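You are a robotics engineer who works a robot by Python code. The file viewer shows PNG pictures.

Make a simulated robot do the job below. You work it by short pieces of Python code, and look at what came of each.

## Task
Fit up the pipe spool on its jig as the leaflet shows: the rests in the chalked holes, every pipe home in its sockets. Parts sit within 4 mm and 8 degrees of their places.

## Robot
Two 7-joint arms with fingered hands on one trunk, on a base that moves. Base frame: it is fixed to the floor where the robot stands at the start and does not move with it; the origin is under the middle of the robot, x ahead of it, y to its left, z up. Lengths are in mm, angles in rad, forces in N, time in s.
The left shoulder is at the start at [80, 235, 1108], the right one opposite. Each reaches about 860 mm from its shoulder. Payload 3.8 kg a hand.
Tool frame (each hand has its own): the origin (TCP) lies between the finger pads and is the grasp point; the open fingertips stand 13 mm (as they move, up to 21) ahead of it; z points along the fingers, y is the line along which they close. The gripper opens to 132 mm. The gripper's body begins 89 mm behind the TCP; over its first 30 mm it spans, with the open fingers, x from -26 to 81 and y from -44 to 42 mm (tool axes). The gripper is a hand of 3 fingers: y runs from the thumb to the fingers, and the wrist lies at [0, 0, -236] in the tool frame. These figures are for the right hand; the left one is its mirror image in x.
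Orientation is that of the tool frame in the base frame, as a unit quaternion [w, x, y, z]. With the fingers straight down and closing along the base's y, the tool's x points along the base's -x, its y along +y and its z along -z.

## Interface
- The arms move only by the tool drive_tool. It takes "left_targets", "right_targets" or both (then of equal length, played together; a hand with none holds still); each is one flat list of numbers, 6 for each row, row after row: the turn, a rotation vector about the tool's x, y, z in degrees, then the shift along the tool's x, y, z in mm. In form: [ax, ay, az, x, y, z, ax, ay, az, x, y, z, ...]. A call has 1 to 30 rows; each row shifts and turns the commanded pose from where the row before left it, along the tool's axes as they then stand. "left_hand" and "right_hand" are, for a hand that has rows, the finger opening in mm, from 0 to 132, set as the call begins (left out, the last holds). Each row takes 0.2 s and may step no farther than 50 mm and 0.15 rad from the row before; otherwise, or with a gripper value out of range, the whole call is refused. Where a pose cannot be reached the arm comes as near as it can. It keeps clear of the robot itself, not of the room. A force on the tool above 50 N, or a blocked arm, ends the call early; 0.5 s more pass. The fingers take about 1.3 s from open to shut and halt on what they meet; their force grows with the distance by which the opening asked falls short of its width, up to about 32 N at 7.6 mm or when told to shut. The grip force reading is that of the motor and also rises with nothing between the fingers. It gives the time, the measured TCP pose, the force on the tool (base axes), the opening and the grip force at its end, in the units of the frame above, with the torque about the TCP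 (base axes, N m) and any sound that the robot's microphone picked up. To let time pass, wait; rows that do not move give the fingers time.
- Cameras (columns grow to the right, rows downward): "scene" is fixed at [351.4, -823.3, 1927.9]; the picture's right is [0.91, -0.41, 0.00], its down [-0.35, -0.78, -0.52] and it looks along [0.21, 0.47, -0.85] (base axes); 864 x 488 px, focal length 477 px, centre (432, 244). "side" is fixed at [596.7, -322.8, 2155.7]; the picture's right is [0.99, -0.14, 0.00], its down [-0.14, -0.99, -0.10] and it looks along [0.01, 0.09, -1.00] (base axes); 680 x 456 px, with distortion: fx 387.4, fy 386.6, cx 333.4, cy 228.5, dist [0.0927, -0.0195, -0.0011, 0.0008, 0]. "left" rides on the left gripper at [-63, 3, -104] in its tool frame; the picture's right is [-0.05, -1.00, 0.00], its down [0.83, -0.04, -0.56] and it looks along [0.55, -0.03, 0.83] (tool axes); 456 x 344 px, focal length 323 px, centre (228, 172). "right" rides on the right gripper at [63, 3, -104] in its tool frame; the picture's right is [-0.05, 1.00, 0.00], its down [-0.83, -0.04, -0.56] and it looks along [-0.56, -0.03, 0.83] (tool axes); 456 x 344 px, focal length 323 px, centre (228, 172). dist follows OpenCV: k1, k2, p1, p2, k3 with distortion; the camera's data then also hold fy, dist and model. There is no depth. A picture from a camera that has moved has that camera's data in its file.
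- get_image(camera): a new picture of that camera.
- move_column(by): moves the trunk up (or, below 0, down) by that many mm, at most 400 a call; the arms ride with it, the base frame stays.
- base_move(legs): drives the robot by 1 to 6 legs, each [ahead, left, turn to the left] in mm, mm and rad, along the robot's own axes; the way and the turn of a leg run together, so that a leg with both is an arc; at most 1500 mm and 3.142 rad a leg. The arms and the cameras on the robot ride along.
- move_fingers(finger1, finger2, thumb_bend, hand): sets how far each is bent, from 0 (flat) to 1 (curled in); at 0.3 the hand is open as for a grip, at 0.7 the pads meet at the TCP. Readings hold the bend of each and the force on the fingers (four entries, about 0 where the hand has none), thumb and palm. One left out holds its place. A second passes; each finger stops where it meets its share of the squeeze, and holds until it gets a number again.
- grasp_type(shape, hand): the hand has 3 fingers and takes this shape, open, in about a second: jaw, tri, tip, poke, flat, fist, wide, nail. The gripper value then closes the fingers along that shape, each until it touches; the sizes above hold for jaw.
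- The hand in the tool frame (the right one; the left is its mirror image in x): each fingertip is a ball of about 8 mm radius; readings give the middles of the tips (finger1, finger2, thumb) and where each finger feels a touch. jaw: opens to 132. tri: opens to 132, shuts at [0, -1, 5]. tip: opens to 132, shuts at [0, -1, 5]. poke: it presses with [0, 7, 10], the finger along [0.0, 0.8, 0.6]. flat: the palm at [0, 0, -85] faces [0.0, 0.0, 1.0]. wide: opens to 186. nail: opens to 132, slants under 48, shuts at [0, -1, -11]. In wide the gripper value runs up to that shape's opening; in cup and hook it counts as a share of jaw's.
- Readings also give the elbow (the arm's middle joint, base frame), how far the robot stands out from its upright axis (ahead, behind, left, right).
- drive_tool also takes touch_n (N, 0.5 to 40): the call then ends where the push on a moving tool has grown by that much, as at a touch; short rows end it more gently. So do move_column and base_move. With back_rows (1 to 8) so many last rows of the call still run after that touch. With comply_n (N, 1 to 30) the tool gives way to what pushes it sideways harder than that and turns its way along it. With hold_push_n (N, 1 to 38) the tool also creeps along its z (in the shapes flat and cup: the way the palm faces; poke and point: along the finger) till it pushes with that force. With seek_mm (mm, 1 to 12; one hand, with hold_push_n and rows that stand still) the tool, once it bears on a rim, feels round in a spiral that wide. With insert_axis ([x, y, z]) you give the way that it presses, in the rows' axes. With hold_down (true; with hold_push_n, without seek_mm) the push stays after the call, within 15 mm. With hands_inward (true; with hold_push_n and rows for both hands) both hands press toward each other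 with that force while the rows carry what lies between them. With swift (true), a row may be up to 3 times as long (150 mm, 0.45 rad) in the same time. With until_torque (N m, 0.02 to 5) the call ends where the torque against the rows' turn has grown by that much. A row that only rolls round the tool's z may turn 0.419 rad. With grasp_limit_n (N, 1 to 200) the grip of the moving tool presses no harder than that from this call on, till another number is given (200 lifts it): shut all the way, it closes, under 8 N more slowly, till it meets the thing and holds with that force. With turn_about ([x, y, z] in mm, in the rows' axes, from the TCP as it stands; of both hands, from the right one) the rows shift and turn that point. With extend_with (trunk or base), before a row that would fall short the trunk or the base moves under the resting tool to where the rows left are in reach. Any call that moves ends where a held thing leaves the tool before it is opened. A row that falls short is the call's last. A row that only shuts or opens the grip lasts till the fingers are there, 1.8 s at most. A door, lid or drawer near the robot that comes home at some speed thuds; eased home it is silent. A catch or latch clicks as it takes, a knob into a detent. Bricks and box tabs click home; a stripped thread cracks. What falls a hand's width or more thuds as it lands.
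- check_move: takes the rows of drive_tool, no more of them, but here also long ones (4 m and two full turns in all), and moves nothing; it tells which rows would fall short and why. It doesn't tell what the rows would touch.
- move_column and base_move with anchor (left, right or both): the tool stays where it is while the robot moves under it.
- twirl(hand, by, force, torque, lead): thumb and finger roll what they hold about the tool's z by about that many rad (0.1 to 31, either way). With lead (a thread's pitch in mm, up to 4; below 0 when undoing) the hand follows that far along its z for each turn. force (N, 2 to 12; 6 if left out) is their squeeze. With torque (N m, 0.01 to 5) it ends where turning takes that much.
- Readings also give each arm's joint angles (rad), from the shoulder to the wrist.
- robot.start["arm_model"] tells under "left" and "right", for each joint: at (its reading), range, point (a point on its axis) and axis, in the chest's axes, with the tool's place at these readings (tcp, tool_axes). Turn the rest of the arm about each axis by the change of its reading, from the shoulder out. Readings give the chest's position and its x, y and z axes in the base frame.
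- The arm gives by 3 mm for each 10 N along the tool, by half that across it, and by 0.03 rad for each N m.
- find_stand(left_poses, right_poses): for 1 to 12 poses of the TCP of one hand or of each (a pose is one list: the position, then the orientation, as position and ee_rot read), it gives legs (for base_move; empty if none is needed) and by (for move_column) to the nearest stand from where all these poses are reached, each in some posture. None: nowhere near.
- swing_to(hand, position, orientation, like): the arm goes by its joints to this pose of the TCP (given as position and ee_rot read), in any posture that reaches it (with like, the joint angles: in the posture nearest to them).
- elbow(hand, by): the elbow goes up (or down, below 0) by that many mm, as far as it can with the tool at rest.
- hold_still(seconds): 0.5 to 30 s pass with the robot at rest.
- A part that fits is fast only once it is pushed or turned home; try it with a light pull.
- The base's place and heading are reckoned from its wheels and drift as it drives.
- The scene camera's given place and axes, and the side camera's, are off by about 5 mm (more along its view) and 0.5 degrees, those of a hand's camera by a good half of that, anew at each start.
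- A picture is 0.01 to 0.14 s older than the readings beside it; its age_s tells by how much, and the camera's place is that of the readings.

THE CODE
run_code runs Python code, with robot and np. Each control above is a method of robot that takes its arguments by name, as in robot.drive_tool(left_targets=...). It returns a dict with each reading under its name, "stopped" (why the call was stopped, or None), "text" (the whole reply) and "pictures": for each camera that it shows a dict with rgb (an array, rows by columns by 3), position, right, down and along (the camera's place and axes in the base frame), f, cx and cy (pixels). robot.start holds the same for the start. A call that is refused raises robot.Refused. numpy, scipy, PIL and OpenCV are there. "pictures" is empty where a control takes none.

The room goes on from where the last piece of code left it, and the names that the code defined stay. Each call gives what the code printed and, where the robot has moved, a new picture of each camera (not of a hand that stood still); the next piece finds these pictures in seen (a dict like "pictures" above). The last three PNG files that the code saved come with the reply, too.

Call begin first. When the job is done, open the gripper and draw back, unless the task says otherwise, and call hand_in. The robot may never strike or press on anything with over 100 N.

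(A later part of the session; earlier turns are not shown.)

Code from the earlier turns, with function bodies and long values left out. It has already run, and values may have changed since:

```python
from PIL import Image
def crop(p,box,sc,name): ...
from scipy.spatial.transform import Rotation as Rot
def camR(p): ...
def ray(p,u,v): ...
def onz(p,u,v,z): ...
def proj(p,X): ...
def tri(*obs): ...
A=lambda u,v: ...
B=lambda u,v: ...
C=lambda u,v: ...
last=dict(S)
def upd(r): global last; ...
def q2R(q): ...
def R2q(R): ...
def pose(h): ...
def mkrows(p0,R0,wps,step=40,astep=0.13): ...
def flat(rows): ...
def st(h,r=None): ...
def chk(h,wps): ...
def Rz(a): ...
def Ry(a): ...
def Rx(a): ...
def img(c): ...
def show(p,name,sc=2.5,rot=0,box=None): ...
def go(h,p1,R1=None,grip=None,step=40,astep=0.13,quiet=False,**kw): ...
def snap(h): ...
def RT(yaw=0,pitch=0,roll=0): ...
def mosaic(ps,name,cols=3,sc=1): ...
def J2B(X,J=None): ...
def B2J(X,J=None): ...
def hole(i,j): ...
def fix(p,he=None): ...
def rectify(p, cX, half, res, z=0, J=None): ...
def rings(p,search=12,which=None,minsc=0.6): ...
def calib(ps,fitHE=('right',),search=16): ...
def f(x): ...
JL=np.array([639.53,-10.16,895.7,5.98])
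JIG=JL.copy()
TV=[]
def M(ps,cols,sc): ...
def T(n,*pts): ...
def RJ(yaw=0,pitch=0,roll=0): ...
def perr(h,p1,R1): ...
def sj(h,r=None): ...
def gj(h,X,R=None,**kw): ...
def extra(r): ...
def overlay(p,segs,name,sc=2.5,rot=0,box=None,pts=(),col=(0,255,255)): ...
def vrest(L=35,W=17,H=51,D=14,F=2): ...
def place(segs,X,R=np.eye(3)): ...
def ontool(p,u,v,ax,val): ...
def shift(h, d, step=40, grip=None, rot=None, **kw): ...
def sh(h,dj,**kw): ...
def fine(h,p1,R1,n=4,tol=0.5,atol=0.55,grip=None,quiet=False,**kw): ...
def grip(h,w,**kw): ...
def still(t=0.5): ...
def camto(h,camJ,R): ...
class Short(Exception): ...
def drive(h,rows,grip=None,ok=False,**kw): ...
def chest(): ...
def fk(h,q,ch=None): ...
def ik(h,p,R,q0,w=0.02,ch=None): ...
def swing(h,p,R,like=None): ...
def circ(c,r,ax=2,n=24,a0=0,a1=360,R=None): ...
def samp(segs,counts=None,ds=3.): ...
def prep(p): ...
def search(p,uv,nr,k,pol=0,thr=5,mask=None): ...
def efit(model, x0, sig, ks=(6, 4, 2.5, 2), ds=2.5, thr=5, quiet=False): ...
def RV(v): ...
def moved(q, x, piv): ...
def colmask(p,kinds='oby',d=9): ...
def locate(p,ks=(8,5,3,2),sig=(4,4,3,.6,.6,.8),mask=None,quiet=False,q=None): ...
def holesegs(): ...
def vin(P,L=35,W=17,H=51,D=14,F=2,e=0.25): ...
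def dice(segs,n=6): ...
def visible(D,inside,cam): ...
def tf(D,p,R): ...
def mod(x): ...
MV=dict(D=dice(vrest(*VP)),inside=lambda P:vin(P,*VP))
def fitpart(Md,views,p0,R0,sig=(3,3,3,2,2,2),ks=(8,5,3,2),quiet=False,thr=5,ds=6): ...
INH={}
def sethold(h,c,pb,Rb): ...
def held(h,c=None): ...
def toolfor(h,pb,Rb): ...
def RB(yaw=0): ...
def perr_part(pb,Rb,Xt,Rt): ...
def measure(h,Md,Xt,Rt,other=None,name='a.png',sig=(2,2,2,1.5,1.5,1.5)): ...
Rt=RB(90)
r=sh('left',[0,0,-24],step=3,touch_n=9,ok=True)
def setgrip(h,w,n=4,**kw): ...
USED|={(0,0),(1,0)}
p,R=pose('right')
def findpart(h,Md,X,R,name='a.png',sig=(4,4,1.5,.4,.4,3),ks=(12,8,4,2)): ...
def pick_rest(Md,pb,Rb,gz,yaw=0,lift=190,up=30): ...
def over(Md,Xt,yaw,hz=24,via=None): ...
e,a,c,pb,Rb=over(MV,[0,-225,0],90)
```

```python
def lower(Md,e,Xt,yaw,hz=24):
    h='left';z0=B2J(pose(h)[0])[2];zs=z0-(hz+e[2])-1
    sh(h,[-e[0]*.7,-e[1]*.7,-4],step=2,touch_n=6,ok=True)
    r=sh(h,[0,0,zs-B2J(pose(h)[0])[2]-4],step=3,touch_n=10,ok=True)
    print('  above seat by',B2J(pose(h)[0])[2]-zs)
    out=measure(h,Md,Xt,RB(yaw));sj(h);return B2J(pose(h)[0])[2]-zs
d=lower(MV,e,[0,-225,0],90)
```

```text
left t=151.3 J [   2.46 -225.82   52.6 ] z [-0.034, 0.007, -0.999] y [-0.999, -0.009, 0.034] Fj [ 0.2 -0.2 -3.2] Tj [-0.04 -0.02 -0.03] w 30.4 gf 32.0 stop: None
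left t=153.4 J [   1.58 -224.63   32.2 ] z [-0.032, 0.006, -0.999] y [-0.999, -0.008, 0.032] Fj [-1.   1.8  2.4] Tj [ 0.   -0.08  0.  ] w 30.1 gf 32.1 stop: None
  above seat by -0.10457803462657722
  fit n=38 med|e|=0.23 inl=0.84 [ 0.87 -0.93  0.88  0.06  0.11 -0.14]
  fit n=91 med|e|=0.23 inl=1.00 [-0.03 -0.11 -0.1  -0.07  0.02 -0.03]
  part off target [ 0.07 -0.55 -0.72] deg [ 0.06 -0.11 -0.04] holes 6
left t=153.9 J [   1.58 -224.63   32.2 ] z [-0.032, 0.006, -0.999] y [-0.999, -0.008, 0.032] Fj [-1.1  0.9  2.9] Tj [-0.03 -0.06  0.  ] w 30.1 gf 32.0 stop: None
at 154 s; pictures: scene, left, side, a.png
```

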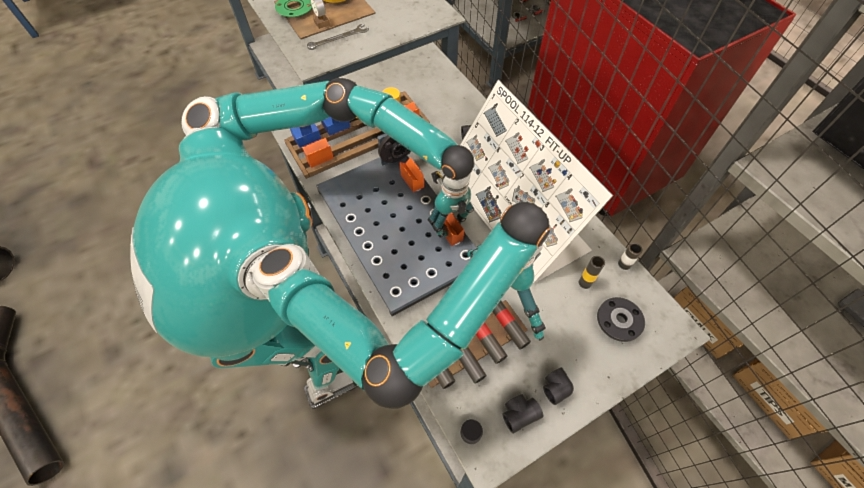

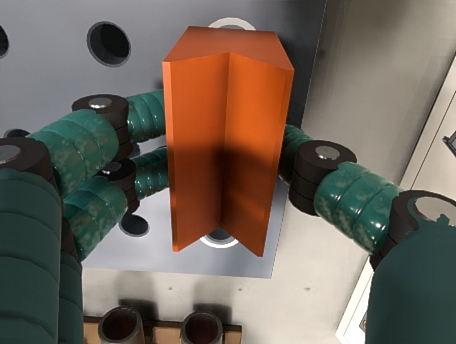

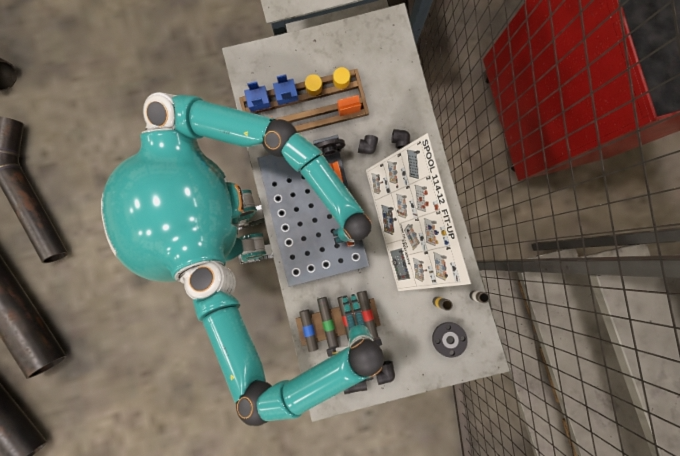

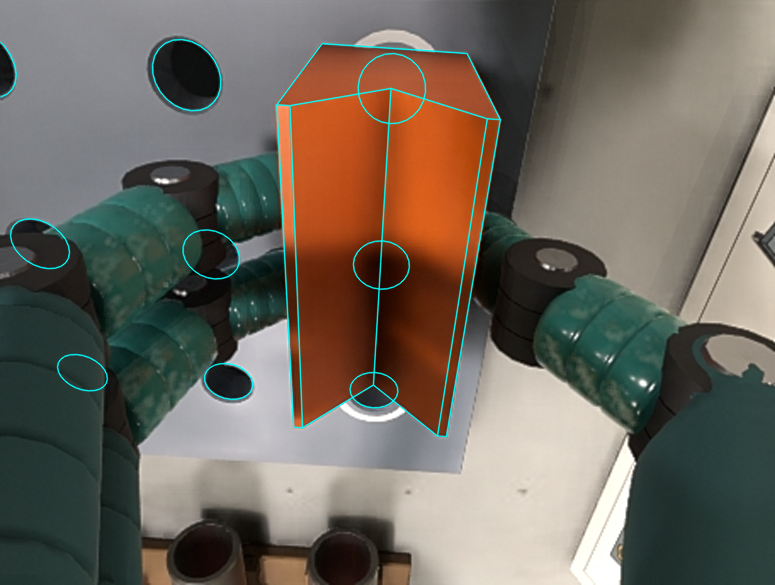

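```python
def release(h,w,up=140):
    setgrip(h,w);sh(h,[0,0,50],step=15);sh(h,[0,0,up-50])
release('left',52);USED|={(4,0),(5,0)}
go('right',[680,-650,1080],RT(0));print(last['right_joint angles'])
gj('left',[101,191,180],RJ(0));print(last['left_joint angles'])
fine('left',J2B([101,191,85]),RJ(0),n=2);still()
pb,Rb=findpart('left',MV,[101,191,-13.5],RB(0),'c.png')
pick_rest(MV,pb,Rb,34)
e,a,c,pb,Rb=over(MV,[-125,-300,0],0)
```

```text
left t=156.2 J [   1.57 -224.73   31.9 ] z [-0.034, 0.007, -0.999] y [-0.999, -0.008, 0.034] Fj [-0.5  0.8 -0.6] Tj [-0.04 -0.03  0.01] w 52.5 gf 0.0 stop: None
left t=157.4 J [   0.99 -224.46   78.2 ] z [-0.034, 0.007, -0.999] y [-0.999, -0.009, 0.034] Fj [-0.7 -0.1 -0.2] Tj [ 0.02 -0.01  0.02] w 52.6 gf 0.0 stop: None
left t=158.5 J [   2.15 -222.98  168.4 ] z [-0.035, 0.006, -0.999] y [-0.999, -0.009, 0.035] Fj [-0.1  0.2  0.6] Tj [ 0.01 -0.   -0.05] w 52.6 gf 0.1 stop: None
right t=160.0 pos [ 677.6 -652.9 1078.7] z [0.002, 0.004, -1.0] y [-0.11, 0.994, 0.004] F [-0.3, -0.2, -0.1] T [0.0, 0.01, -0.03] w 185.4 gf 0.0 stop: None
[1.957, 1.759, -1.229, 1.096, 1.7, -1.929, -1.745]
left t=163.1 J [102.66 188.39 177.8 ] z [-0.004, -0.004, -1.0] y [0.004, 1.0, -0.004] Fj [-0.4 -0.5  0.2] Tj [-0.01  0.02 -0.01] w 52.6 gf 0.1 stop: None
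[2.262, 1.073, -1.466, 1.213, -1.236, 1.777, -0.927]
left t=164.6 J [102.53 192.02  85.6 ] z [0.002, -0.0, -1.0] y [0.002, 1.0, -0.0] Fj [-0.6  0.1  0.1] Tj [-0.02 -0.01 -0.02] w 52.6 gf 0.1 stop: None
   err [-1.42 -1.18 -0.6 ] [-0.01  0.11  0.14]
  fit n=93 med|e|=0.21 inl=0.99 [ 0.01 -0.21  0.13 -0.03 -0.01  0.21]
  found [ 99.76 191.38 -12.41] [-0.26  0.12  0.24]
left t=166.8 J [100.01 191.89  50.9 ] z [0.002, -0.0, -1.0] y [0.002, 1.0, -0.0] Fj [0.9 0.9 0. ] Tj [-0.02  0.   -0.01] w 52.6 gf 0.1 stop: None
   err [-0.19 -0.53  0.69] [-0.01  0.11  0.14]
left t=168.4 J [ 98.49 191.84  23.3 ] z [0.002, 0.002, -1.0] y [0.002, 1.0, 0.002] Fj [ 0.4 -0.8 -0.4] Tj [-0.01  0.02  0.02] w 52.6 gf 0.1 stop: None
left t=169.9 J [ 98.37 191.65  23.2 ] z [0.002, -0.0, -1.0] y [0.002, 1.0, -0.0] Fj [ 0.5  0.1 -0.1] Tj [ 0.04  0.02 -0.01] w 30.7 gf 31.7 stop: None
   tips [[-12.1, 22.3, 4.8], [11.9, 22.2, 4.7], [0.1, -22.0, 3.1]] [9.7, 9.3, 0.0, 0.1, 19.1, 0.1]
left t=171.7 J [ 98.93 192.2   61.  ] z [0.002, -0.0, -1.0] y [0.002, 1.0, -0.0] Fj [ 0.2 -0.3 -2.9] Tj [ 0.01  0.01 -0.02] w 30.8 gf 32.4 stop: None
left t=172.9 J [ 99.79 192.71 187.4 ] z [0.002, -0.0, -1.0] y [-0.002, 1.0, -0.0] Fj [ 0.1 -0.3 -3.3] Tj [-0.02  0.01  0.01] w 30.8 gf 31.6 stop: None
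  fit n=90 med|e|=0.22 inl=0.98 [-0.01 -0.02 -0.11 -0.01 -0.08 -0.04]
  in hand [-0.93  0.04 36.86] [[-1.0, 0.005, -0.007], [0.005, 1.0, 0.018], [0.007, 0.018, -1.0]]
left t=178.7 J [-126.52 -300.49   61.3 ] z [-0.001, 0.014, -1.0] y [0.002, 1.0, 0.014] Fj [ 0.2 -0.7 -3.4] Tj [0.01 0.01 0.01] w 30.6 gf 32.2 stop: None
   err [ 0.37 -0.16 -0.45] [ 0.26 -0.43 -0.18]
  fit n=39 med|e|=0.24 inl=1.00 [-0.58  0.04  1.3   0.13  0.03 -0.07]
  fit n=88 med|e|=0.22 inl=0.99 [ 0.07 -0.03  0.05 -0.04 -0.08  0.05]
  part off target [-0.94 -1.22  1.1 ] deg [-0.39  0.32 -0.14] holes 3
at 179 s; pictures: scene, right, left, side, c.png, b.png, a.png
```

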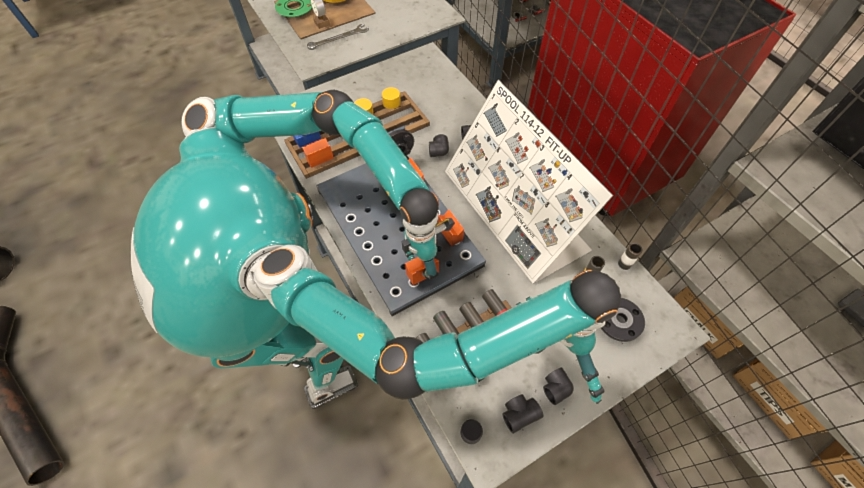

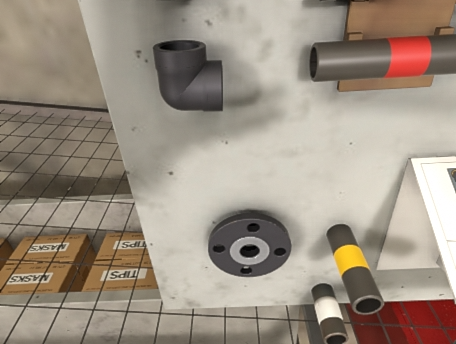

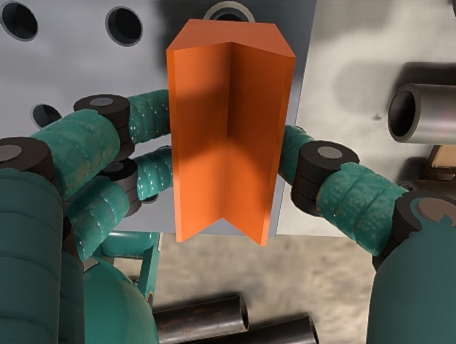

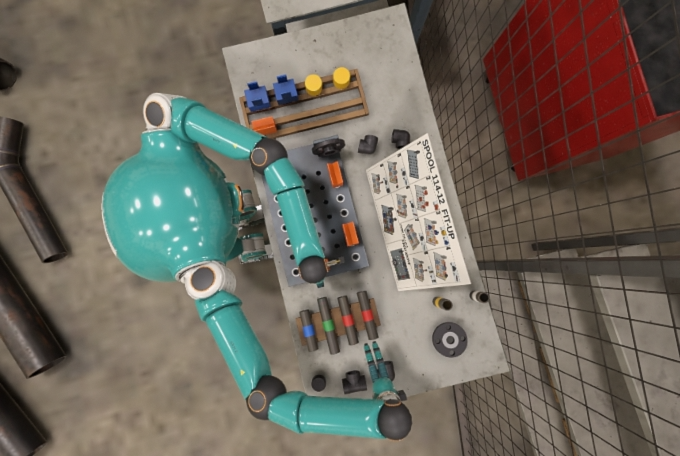

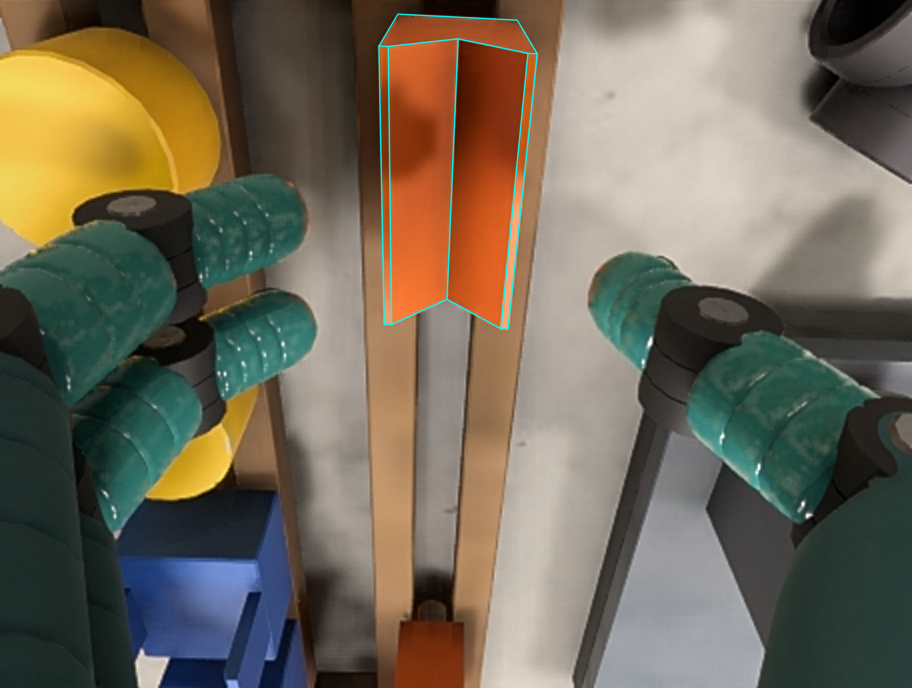

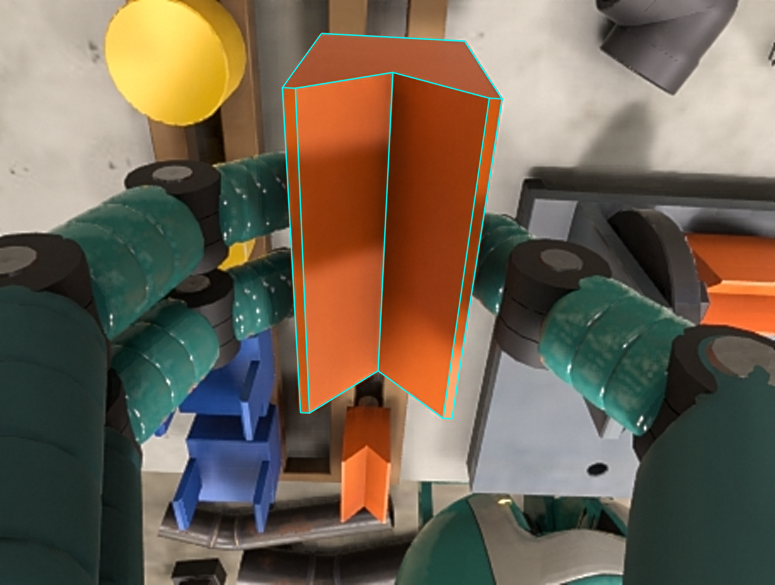

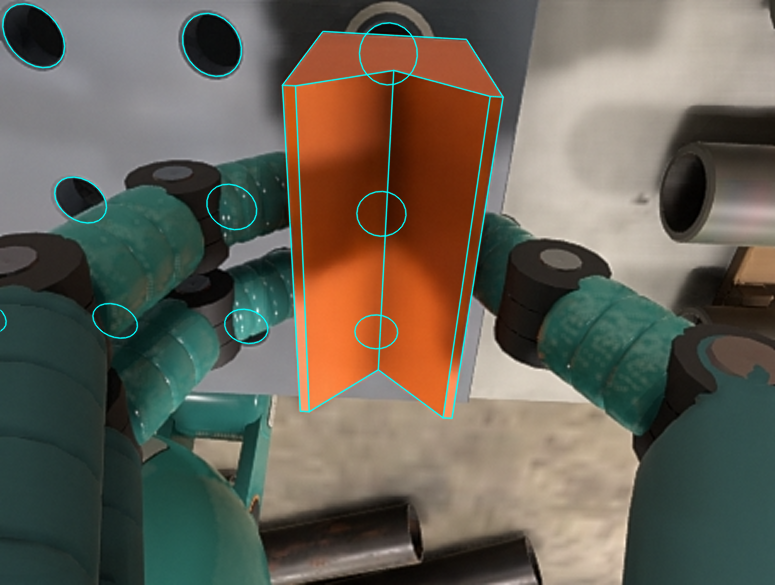

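```python
d=lower(MV,e,[-125,-300,0],0)
if d<2:
    release('left',52);USED|={(6,2),(6,3)}
    gj('left',[-60,-100,170],RJ(0));print(last['left_joint angles'])
```

```text
left t=180.1 J [-126.01 -300.35   57.1 ] z [-0.001, 0.014, -1.0] y [0.002, 1.0, 0.014] Fj [ 0.3  0.3 -3.1] Tj [0.   0.   0.01] w 30.6 gf 32.2 stop: None
left t=182.2 J [-125.85 -298.86   33.6 ] z [0.003, 0.012, -1.0] y [0.004, 1.0, 0.012] Fj [1.5 0.9 6.1] Tj [ 0.04 -0.   -0.03] w 31.2 gf 32.2 stop: None
  above seat by -1.4034970327250065
  fit n=38 med|e|=0.26 inl=0.97 [-1.01 -0.59  0.88  0.15  0.   -0.13]
  fit n=89 med|e|=0.24 inl=0.99 [-0.01 -0.06  0.03 -0.05 -0.01  0.06]
  part off target [-0.23  0.03 -0.48] deg [-0.28 -0.12 -0.13] holes 6
left t=182.7 J [-125.84 -298.76   33.6 ] z [0.003, 0.012, -1.0] y [0.004, 1.0, 0.012] Fj [1.2 0.9 4.9] Tj [-0.02 -0.02 -0.02] w 31.2 gf 32.2 stop: None
left t=184.9 J [-125.85 -298.86   34.  ] z [0.001, 0.012, -1.0] y [0.002, 1.0, 0.012] Fj [0.2 0.9 0.4] Tj [-0.   -0.02 -0.01] w 51.8 gf 0.2 stop: None
left t=186.2 J [-125.35 -299.81   81.1 ] z [0.001, 0.012, -1.0] y [0.002, 1.0, 0.012] Fj [ 0.5 -1.  -0.9] Tj [-0.02 -0.02  0.02] w 51.8 gf 0.1 stop: None
left t=187.4 J [-127.08 -300.03  170.8 ] z [0.001, 0.012, -1.0] y [0.004, 1.0, 0.012] Fj [-0.6  0.1  0.3] Tj [-0.01 -0.04  0.02] w 51.8 gf 0.0 stop: None
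left t=189.1 J [-59.07 -99.03 170.5 ] z [0.002, -0.002, -1.0] y [0.002, 1.0, -0.002] Fj [ 0.4 -1.1  0.9] Tj [0.   0.03 0.  ] w 51.8 gf 0.1 stop: None
[2.426, 0.618, -1.377, 1.536, -1.091, 1.623, -0.12]
at 189 s; pictures: scene, left, side, a.png
```

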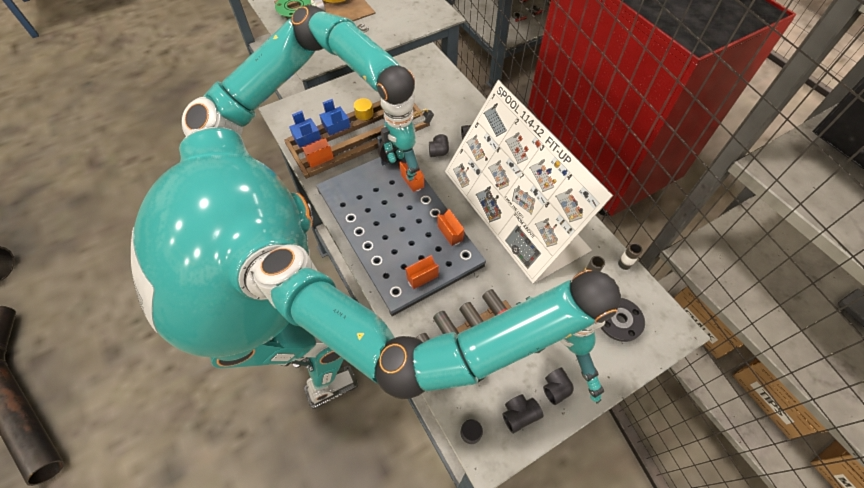

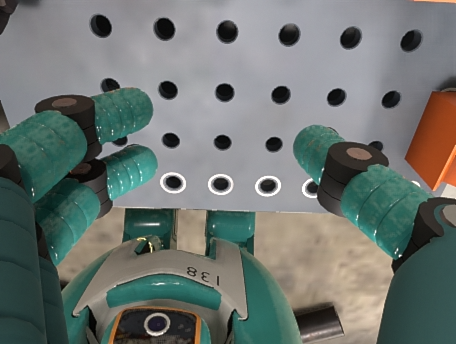

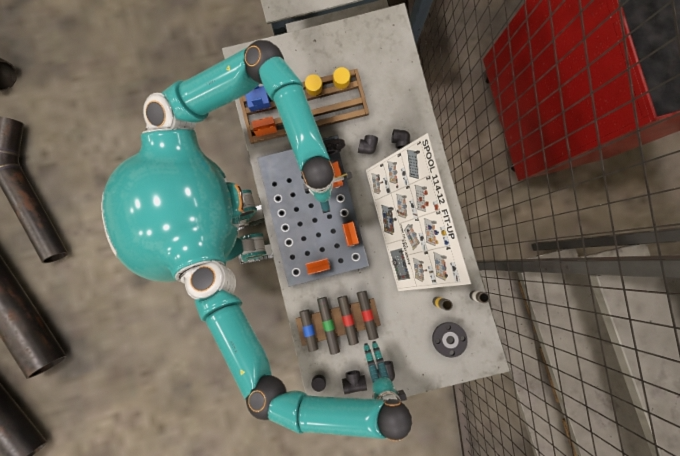

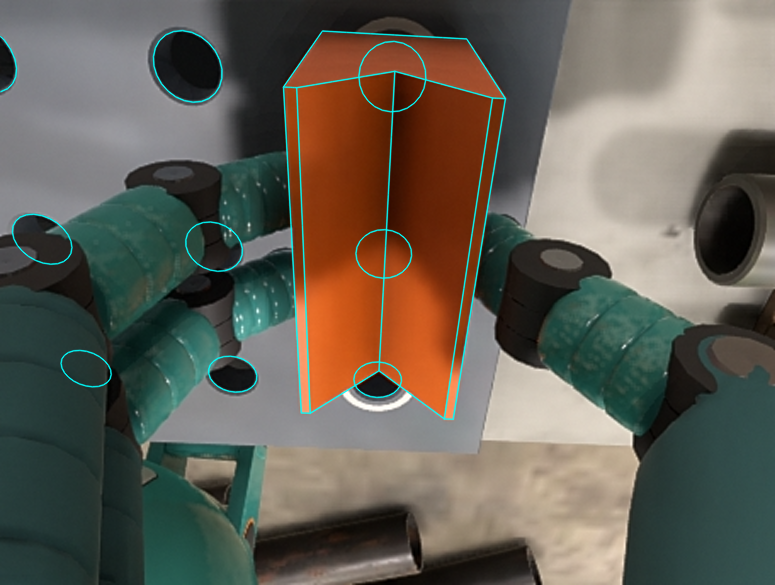

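```python
def rejig(h,sig=(10,10,2,.3,.3,1.5),ks=(14,10,6,3,2),ref=None):
    global JIG
    still();p=snap(h);c=locate(p,ks=ks,sig=sig);x=c['corr']
    R=Rz(x[5]);J=JIG.copy()
    J[:3]=p['tp']+R.T@(JIG[:3]-p['tp']-x[:3]);J[3]-=x[5];J[2]=JIG[2]
    print('JIG',JIG,'->',J,'holes',len(c['vis']));overlay(c,holesegs(),'c.png',1.7,180 if h=='right' else 0);JIG=J
def base(a,l,t=0):
    legs=[[float(a),float(l),0.]] if (a or l) else []
    if t: legs.append([0.,0.,float(t)])
    r=upd(robot.base_move(legs=legs));extra(r);print('base',last['robot x, y, heading'],r['stopped']);return r
still();p=snap('left');c=locate(p)
base(-120,0)
gj('left',[-60,-100,170],RJ(0))
rejig('left')
gj('left',[-188,191,170],RJ(0));print(last['left_joint angles'])
fine('left',J2B([-188,191,85]),RJ(0),n=2);still()
pb,Rb=findpart('left',MV,[-188,190.5,-13.5],RB(0),'b.png')
```

```text
fit n=301 med|e|=0.24 inl=0.99 [ 0.35 -1.13  0.95  0.    0.09  0.01]
[]
base [44.0, -120.3, 0.109] None
left t=192.7 J [-60.62 -99.47 168.3 ] z [-0.002, 0.0, -1.0] y [0.006, 1.0, 0.0] Fj [-0.  -0.1 -0.4] Tj [-0.01  0.03  0.01] w 51.8 gf 0.0 stop: None
  fit n=303 med|e|=0.24 inl=0.99 [ 2.29 -1.73  0.87  0.05  0.04 -0.15]
JIG [639.53 -10.16 895.7    5.98] -> [636.95  -8.3  895.7    6.13] holes 20
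left t=195.5 J [-188.99  190.38  169.3 ] z [0.0, 0.002, -1.0] y [-0.003, 1.0, 0.002] Fj [ 0.8 -0.4  0.5] Tj [0.   0.02 0.01] w 51.8 gf 0.0 stop: None
[2.307, 1.473, -1.377, 2.011, -1.075, 1.723, -0.494]
left t=197.0 J [-188.97  190.58   84.9 ] z [0.0, 0.002, -1.0] y [-0.003, 1.0, 0.002] Fj [ 0.1  0.3 -0.1] Tj [-0.01 -0.01 -0.01] w 51.8 gf 0.1 stop: None
   err [0.92 0.52 0.1 ] [-0.11 -0.01 -0.18]
  fit n=80 med|e|=0.21 inl=0.97 [-0.05 -0.06 -0.08 -0.01 -0.05  0.01]
  found [-185.78  190.17  -12.32] [-0.04  0.19  0.11]
at 198 s; pictures: scene, right, left, side, c.png, b.png
```

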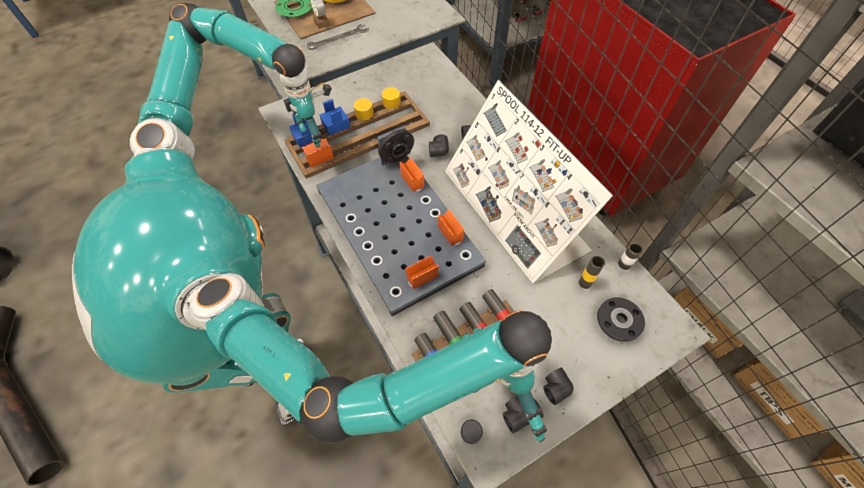

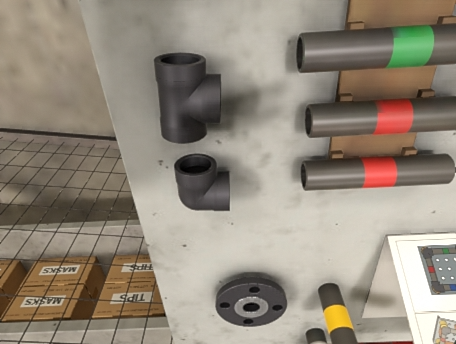

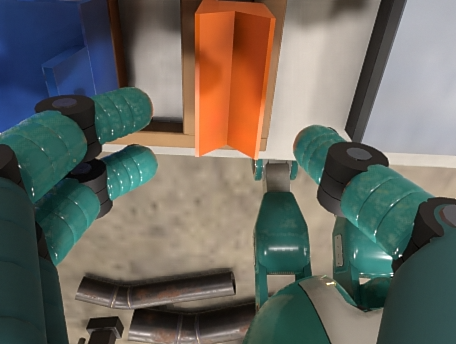

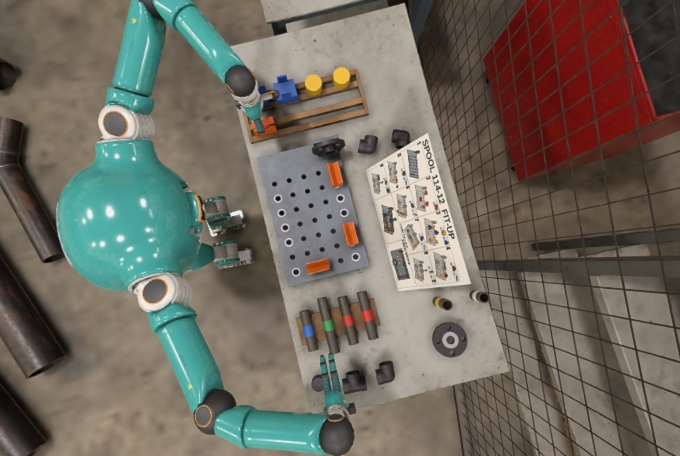

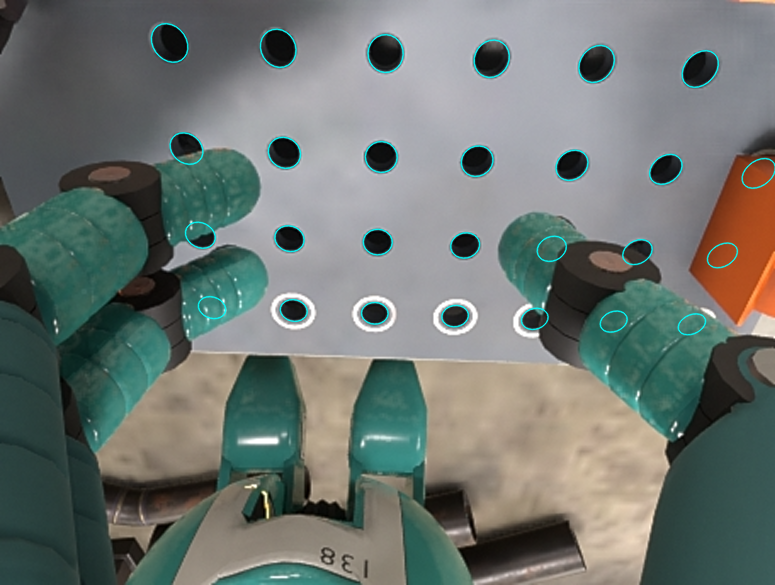

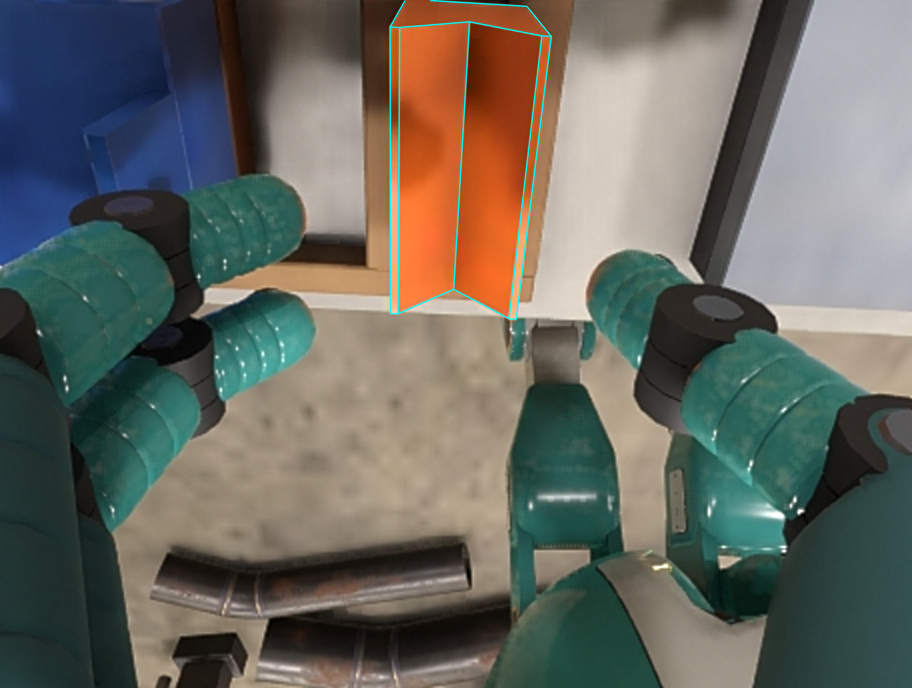

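```python
pick_rest(MV,pb,Rb,34,lift=150)
e,a,c,pb,Rb=over(MV,[-200,-175,0],-90)
print(last['left_joint angles'])
```

```text
left t=199.4 J [-186.02  189.06   51.4 ] z [-0.006, -0.006, -1.0] y [0.007, 1.0, -0.006] Fj [-0.  -1.1  1.1] Tj [0.04 0.02 0.01] w 51.8 gf 0.1 stop: None
   err [0.12 1.13 0.28] [ 0.36 -0.32  0.4 ]
left t=201.0 J [-184.71  188.11   21.9 ] z [-0.006, -0.006, -1.0] y [0.007, 1.0, -0.006] Fj [ 0.4 -0.2 -0.9] Tj [-0.03 -0.01 -0.01] w 51.8 gf 0.0 stop: None
left t=202.5 J [-184.77  187.62   21.8 ] z [-0.006, -0.006, -1.0] y [0.007, 1.0, -0.006] Fj [0.5 0.1 0.1] Tj [ 0.03 -0.01  0.01] w 30.5 gf 31.4 stop: None
   tips [[-11.4, 22.7, 4.4], [12.3, 22.3, 5.4], [0.2, -23.0, 3.5]] [9.1, 9.3, 0.0, 0.0, 19.1, 0.0]
left t=204.3 J [-184.82  189.94   58.1 ] z [-0.004, -0.006, -1.0] y [0.007, 1.0, -0.006] Fj [ 0.4  0.2 -3.2] Tj [-0.03  0.   -0.03] w 30.1 gf 31.8 stop: None
left t=205.4 J [-186.54  189.82  149.5 ] z [-0.006, -0.006, -1.0] y [0.007, 1.0, -0.006] Fj [ 0.9  1.4 -3.3] Tj [ 0.    0.   -0.01] w 30.1 gf 31.9 stop: None
  fit n=83 med|e|=0.14 inl=0.98 [-0.03 -0.06 -0.11 -0.06 -0.03  0.02]
  in hand [ 1.06  0.1  36.03] [[-1.0, 0.009, 0.0], [0.009, 1.0, 0.015], [-0.0, 0.015, -1.0]]
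left t=211.5 J [-199.96 -175.64   59.7 ] z [0.017, 0.005, -1.0] y [1.0, -0.015, 0.017] Fj [-1.3  0.4 -2.5] Tj [-0.01 -0.02  0.02] w 30.4 gf 32.3 stop: None
   err [-0.66 -0.5   0.32] [-0.27  0.08  0.35]
  fit n=113 med|e|=0.26 inl=0.96 [-2.64  2.64  0.43  0.02 -0.11  0.07]
  fit n=84 med|e|=0.20 inl=1.00 [-0.   -0.07  0.05 -0.06  0.01  0.01]
  part off target [-1.16  0.83  1.76] deg [-0.09 -0.09 -0.53] holes 10
[2.215, 0.349, -1.34, 1.504, -1.356, 1.55, -1.531]
at 212 s; pictures: scene, left, side, b.png, a.png
```

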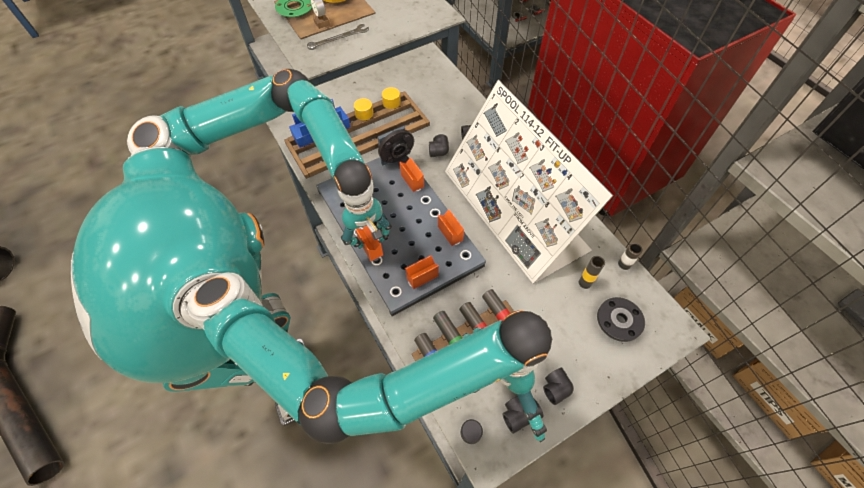

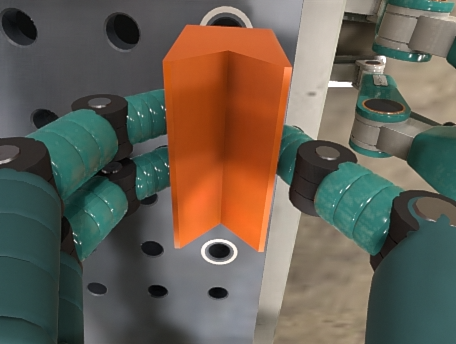

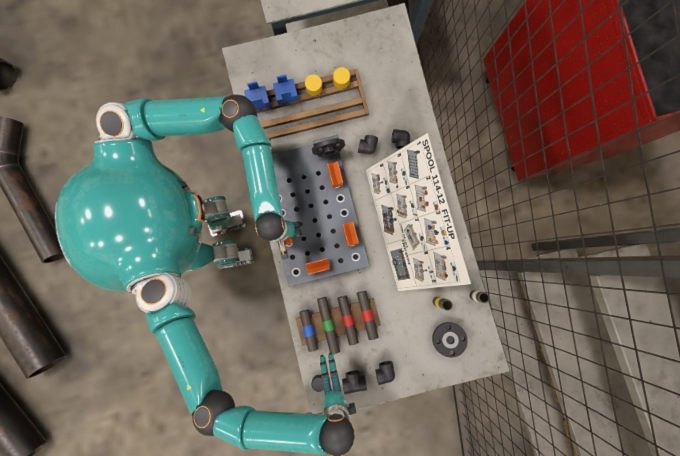

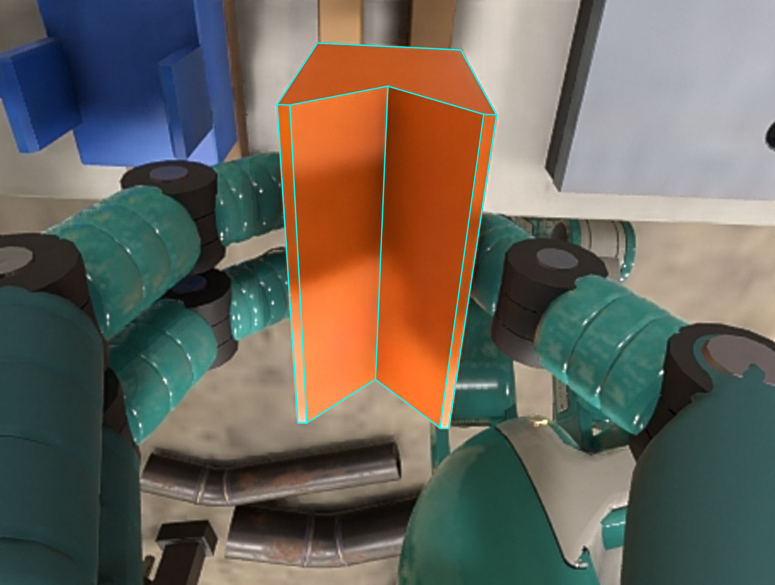

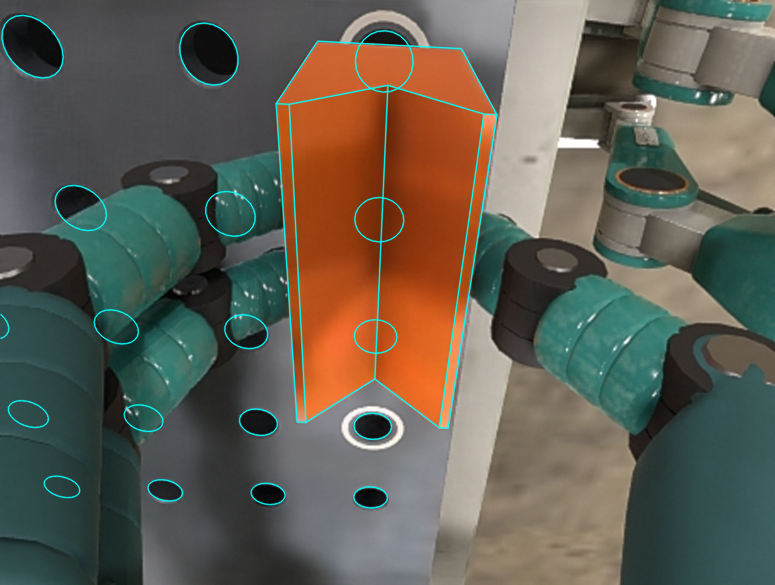

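```python
d=lower(MV,e,[-200,-175,0],-90)
def cradle(L=35,W=30,H=35,l=16,t=5,h=72.5,c=2):
    s=[]
    for z in(0,H): s.append([(-L,-W,z),(L,-W,z),(L,W,z),(-L,W,z),(-L,-W,z)])
    s=[s[0],[(-l,-W,H),(-L,-W,H),(-L,W,H),(-l,W,H)],[(l,-W,H),(L,-W,H),(L,W,H),(l,W,H)]]
    s+=[[(x,y,0),(x,y,H)] for x in(-L,L) for y in(-W,W)]
    for g in(-1,1):
        s+=[[(x,g*W,H),(x,g*W,h),(x,g*(W-t+c),h),(x,g*(W-t),h-2*c),(x,g*(W-t),H)] for x in(-l,l)]
        s+=[[(-l,g*W,h),(l,g*W,h)],[(-l,g*(W-t),H),(l,g*(W-t),H)]]
    return [np.array(a,float) for a in s]
def cin(P,L=35,W=30,H=35,l=16,t=5,h=72.5,c=2,e=0.25):
    x,y,z=np.abs(P[...,0]),np.abs(P[...,1]),P[...,2]
    return (y<W-e)&(z>e)&(((x<L-e)&(z<H-e))|((x<l-e)&(y>W-t+e)&(z<h-e)))
CP=(35,30,35,16,5,72.5,2)
MC=dict(D=dice(cradle(*CP),4),inside=lambda P:cin(P,*CP))
if d<2:
    release('left',52,up=130);USED|={(3,4),(4,4)}
    gj('left',[-150,150,165],RJ(0));gj('left',[-165,291,150],RJ(0),grip=78);print(last['left_joint angles'])
    fine('left',J2B([-175,291,105]),RJ(0),n=2);still()
    pb,Rb=findpart('left',MC,[-186.5,291,-12.5],RB(0),'b.png')
```

```text
left t=212.9 J [-200.47 -177.59   56.2 ] z [0.017, 0.002, -1.0] y [1.0, -0.015, 0.017] Fj [ 0.3  1.2 -2.9] Tj [-0.01 -0.03 -0.01] w 30.4 gf 31.7 stop: None
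left t=215.2 J [-198.62 -176.29   34.  ] z [0.017, 0.002, -1.0] y [1.0, -0.016, 0.017] Fj [-0.2  0.9  6.2] Tj [0.02 0.05 0.04] w 30.6 gf 32.3 stop: None
  above seat by 1.0574249738772323
  fit n=116 med|e|=0.27 inl=0.97 [-1.    1.66  0.15 -0.01  0.01  0.05]
  fit n=84 med|e|=0.22 inl=0.99 [-0.02  0.01  0.02  0.    0.02  0.05]
  part off target [-0.13 -0.19 -0.76] deg [ 0.02  0.1  -0.37] holes 12
left t=215.7 J [-198.62 -176.29   34.  ] z [0.017, 0.002, -1.0] y [1.0, -0.016, 0.017] Fj [0.2 1.3 5.6] Tj [-0.01 -0.01 -0.01] w 30.6 gf 32.2 stop: None
left t=217.9 J [-198.42 -176.31   33.9 ] z [0.018, 0.0, -1.0] y [1.0, -0.015, 0.018] Fj [ 0.1 -0.3  0.2] Tj [-0.04 -0.01  0.01] w 51.8 gf 0.0 stop: None
left t=219.1 J [-199.25 -176.52   79.7 ] z [0.018, 0.0, -1.0] y [1.0, -0.015, 0.018] Fj [ 0.4 -0.6 -0.5] Tj [-0.   -0.02  0.03] w 51.8 gf 0.1 stop: None
left t=220.2 J [-198.86 -176.66  159.1 ] z [0.018, 0.0, -1.0] y [1.0, -0.015, 0.018] Fj [-0.6  0.1 -0.3] Tj [-0.   -0.03 -0.02] w 51.8 gf 0.1 stop: None
left t=223.3 J [-151.37  151.14  164.9 ] z [-0.006, -0.006, -1.0] y [-0.005, 1.0, -0.006] Fj [-0.7  0.5  0.1] Tj [ 0.02 -0.03  0.03] w 51.5 gf 0.1 stop: None
left t=224.5 J [-166.51  289.15  151.4 ] z [0.0, 0.004, -1.0] y [-0.005, 1.0, 0.004] Fj [-0.3 -0.4  0.2] Tj [-0.03  0.02  0.02] w 76.9 gf 0.0 stop: None
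[2.124, 1.649, -1.339, 1.909, -1.189, 1.744, -0.803]
left t=225.8 J [-173.01  290.45  102.9 ] z [0.0, 0.006, -1.0] y [0.005, 1.0, 0.006] Fj [ 0.2 -0.1  0.2] Tj [0.04 0.01 0.  ] w 76.8 gf 0.0 stop: None
   err [-2.03  0.33  2.1 ] [-0.34 -0.02  0.29]
  fit n=98 med|e|=0.37 inl=0.81 [-0.32 -0.03  0.1  -0.01  0.16 -0.13]
  found [-189.18  289.41  -10.85] [ 0.12 -0.03 -0.36]
at 226 s; pictures: scene, left, side, a.png, b.png
```

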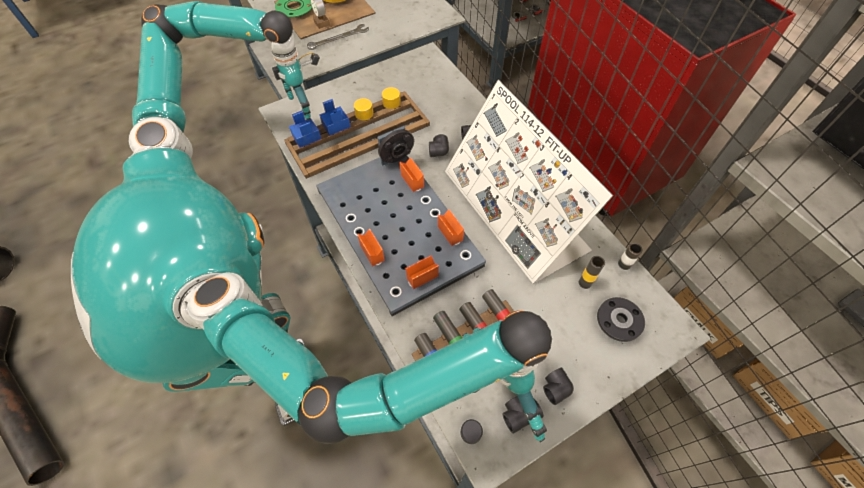

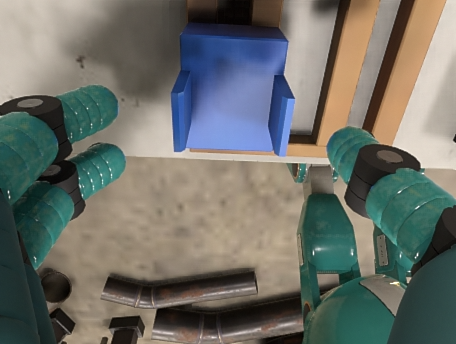

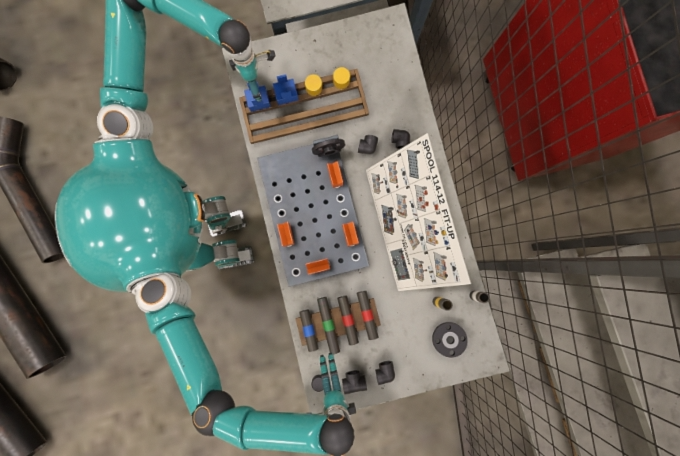

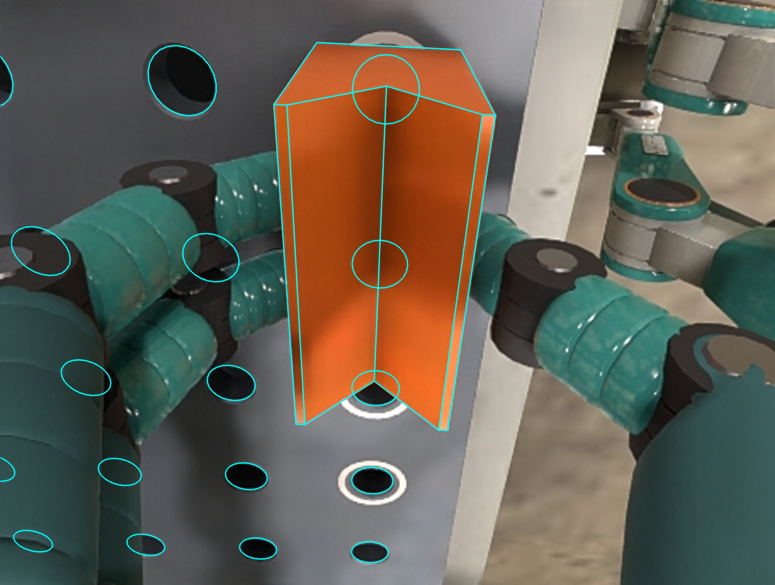

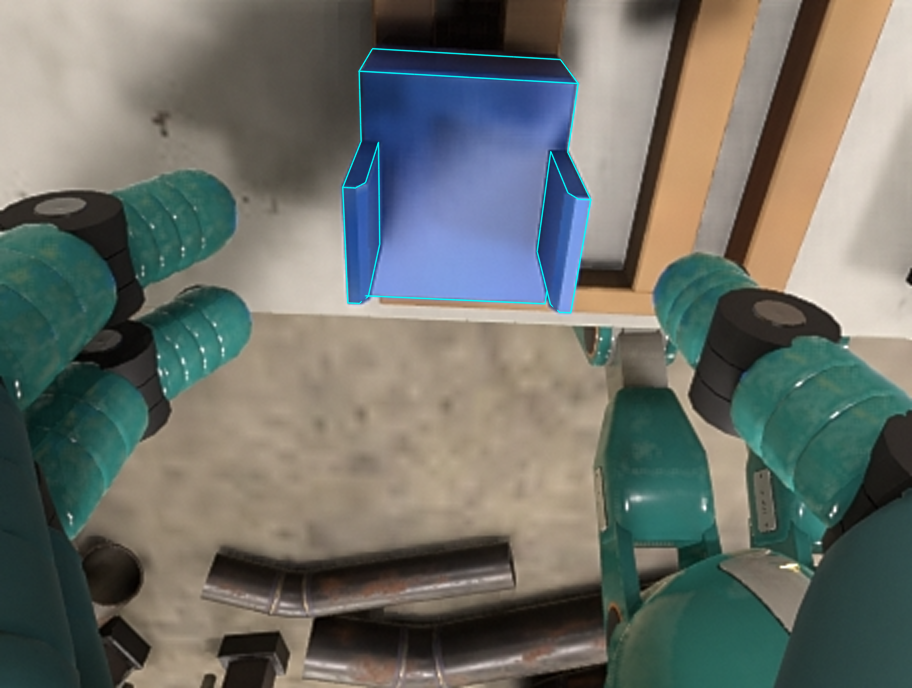

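```python
Jnow=JIG.copy();JIG=JL.copy()
vs=[(p,fix(p)) for p in TV[1:4]]
cen=[J2B([-92,291,-13]),J2B([-188,291,-13])];R0=RB(0)
D0=dice(cradle(*CP),4)
def solid2(P): return cin(P,*CP)
vis=[[visible(D0,solid2,R0.T@(c['position']-ce)) for ce in cen] for p,c in vs]
def mod(x):
    D=dice(cradle(35,*x[:6]),4);out=[]
    for k,(p,c) in enumerate(vs):
        cc=moved(c,x[12+6*k:18+6*k],cen[0])
        out.append((p,cc,np.concatenate([tf(D[vis[k][m]],cen[m]+[x[6+3*m],x[7+3*m],0],Rz(x[8+3*m])@R0) for m in(0,1)]),0,None))
    return out
x=efit(mod,list(CP[1:])+[0]*24,[1,2,1,1,2,1]+[2,2,1]*2+[1.5,1.5,1.5,.4,.4,.4]*3,ks=(5,4,2.5,2),ds=8)
Image.fromarray(np.hstack([overlay(m[1],m[2],None,3,box=(40,20,340,300)) for m in mod(x)[1:]])).save('a.png')
xc=x.copy()
def post(r=27,H=37): return [circ([0,0,0],r,n=32),circ([0,0,H],r,n=32)]
def pin_(P,r=27,H=37,e=.25): return (np.hypot(P[...,0],P[...,1])<r-e)&(P[...,2]>e)&(P[...,2]<H-e)
p=TV[0];c=fix(p)
for u,v in[(262,191),(255,420)]:print(B2J(onz(c,u/1.7,v/1.7,JIG[2]+23)))
print(np.linalg.norm(onz(c,191/1.7,191/1.7,JIG[2]+23)-onz(c,326/1.7,195/1.7,JIG[2]+23)))
JIG=Jnow
```

```text
fit n=616 med|e|=0.29 inl=0.87 [29.69 36.68 16.11  5.51 74.7   1.74 -0.18 -0.66  0.   -0.59 -0.72  0.04  0.33  0.17 -0.56  0.26  0.01 -0.1   0.61 -0.33 -0.99  0.38 -0.02 -0.02 -0.51  0.94
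  0.98  0.03 -0.14  0.07]
[100.82 291.62  23.  ]
[  3.69 292.03  23.  ]
55.874247538637164
at 226 s; pictures: a.png
```

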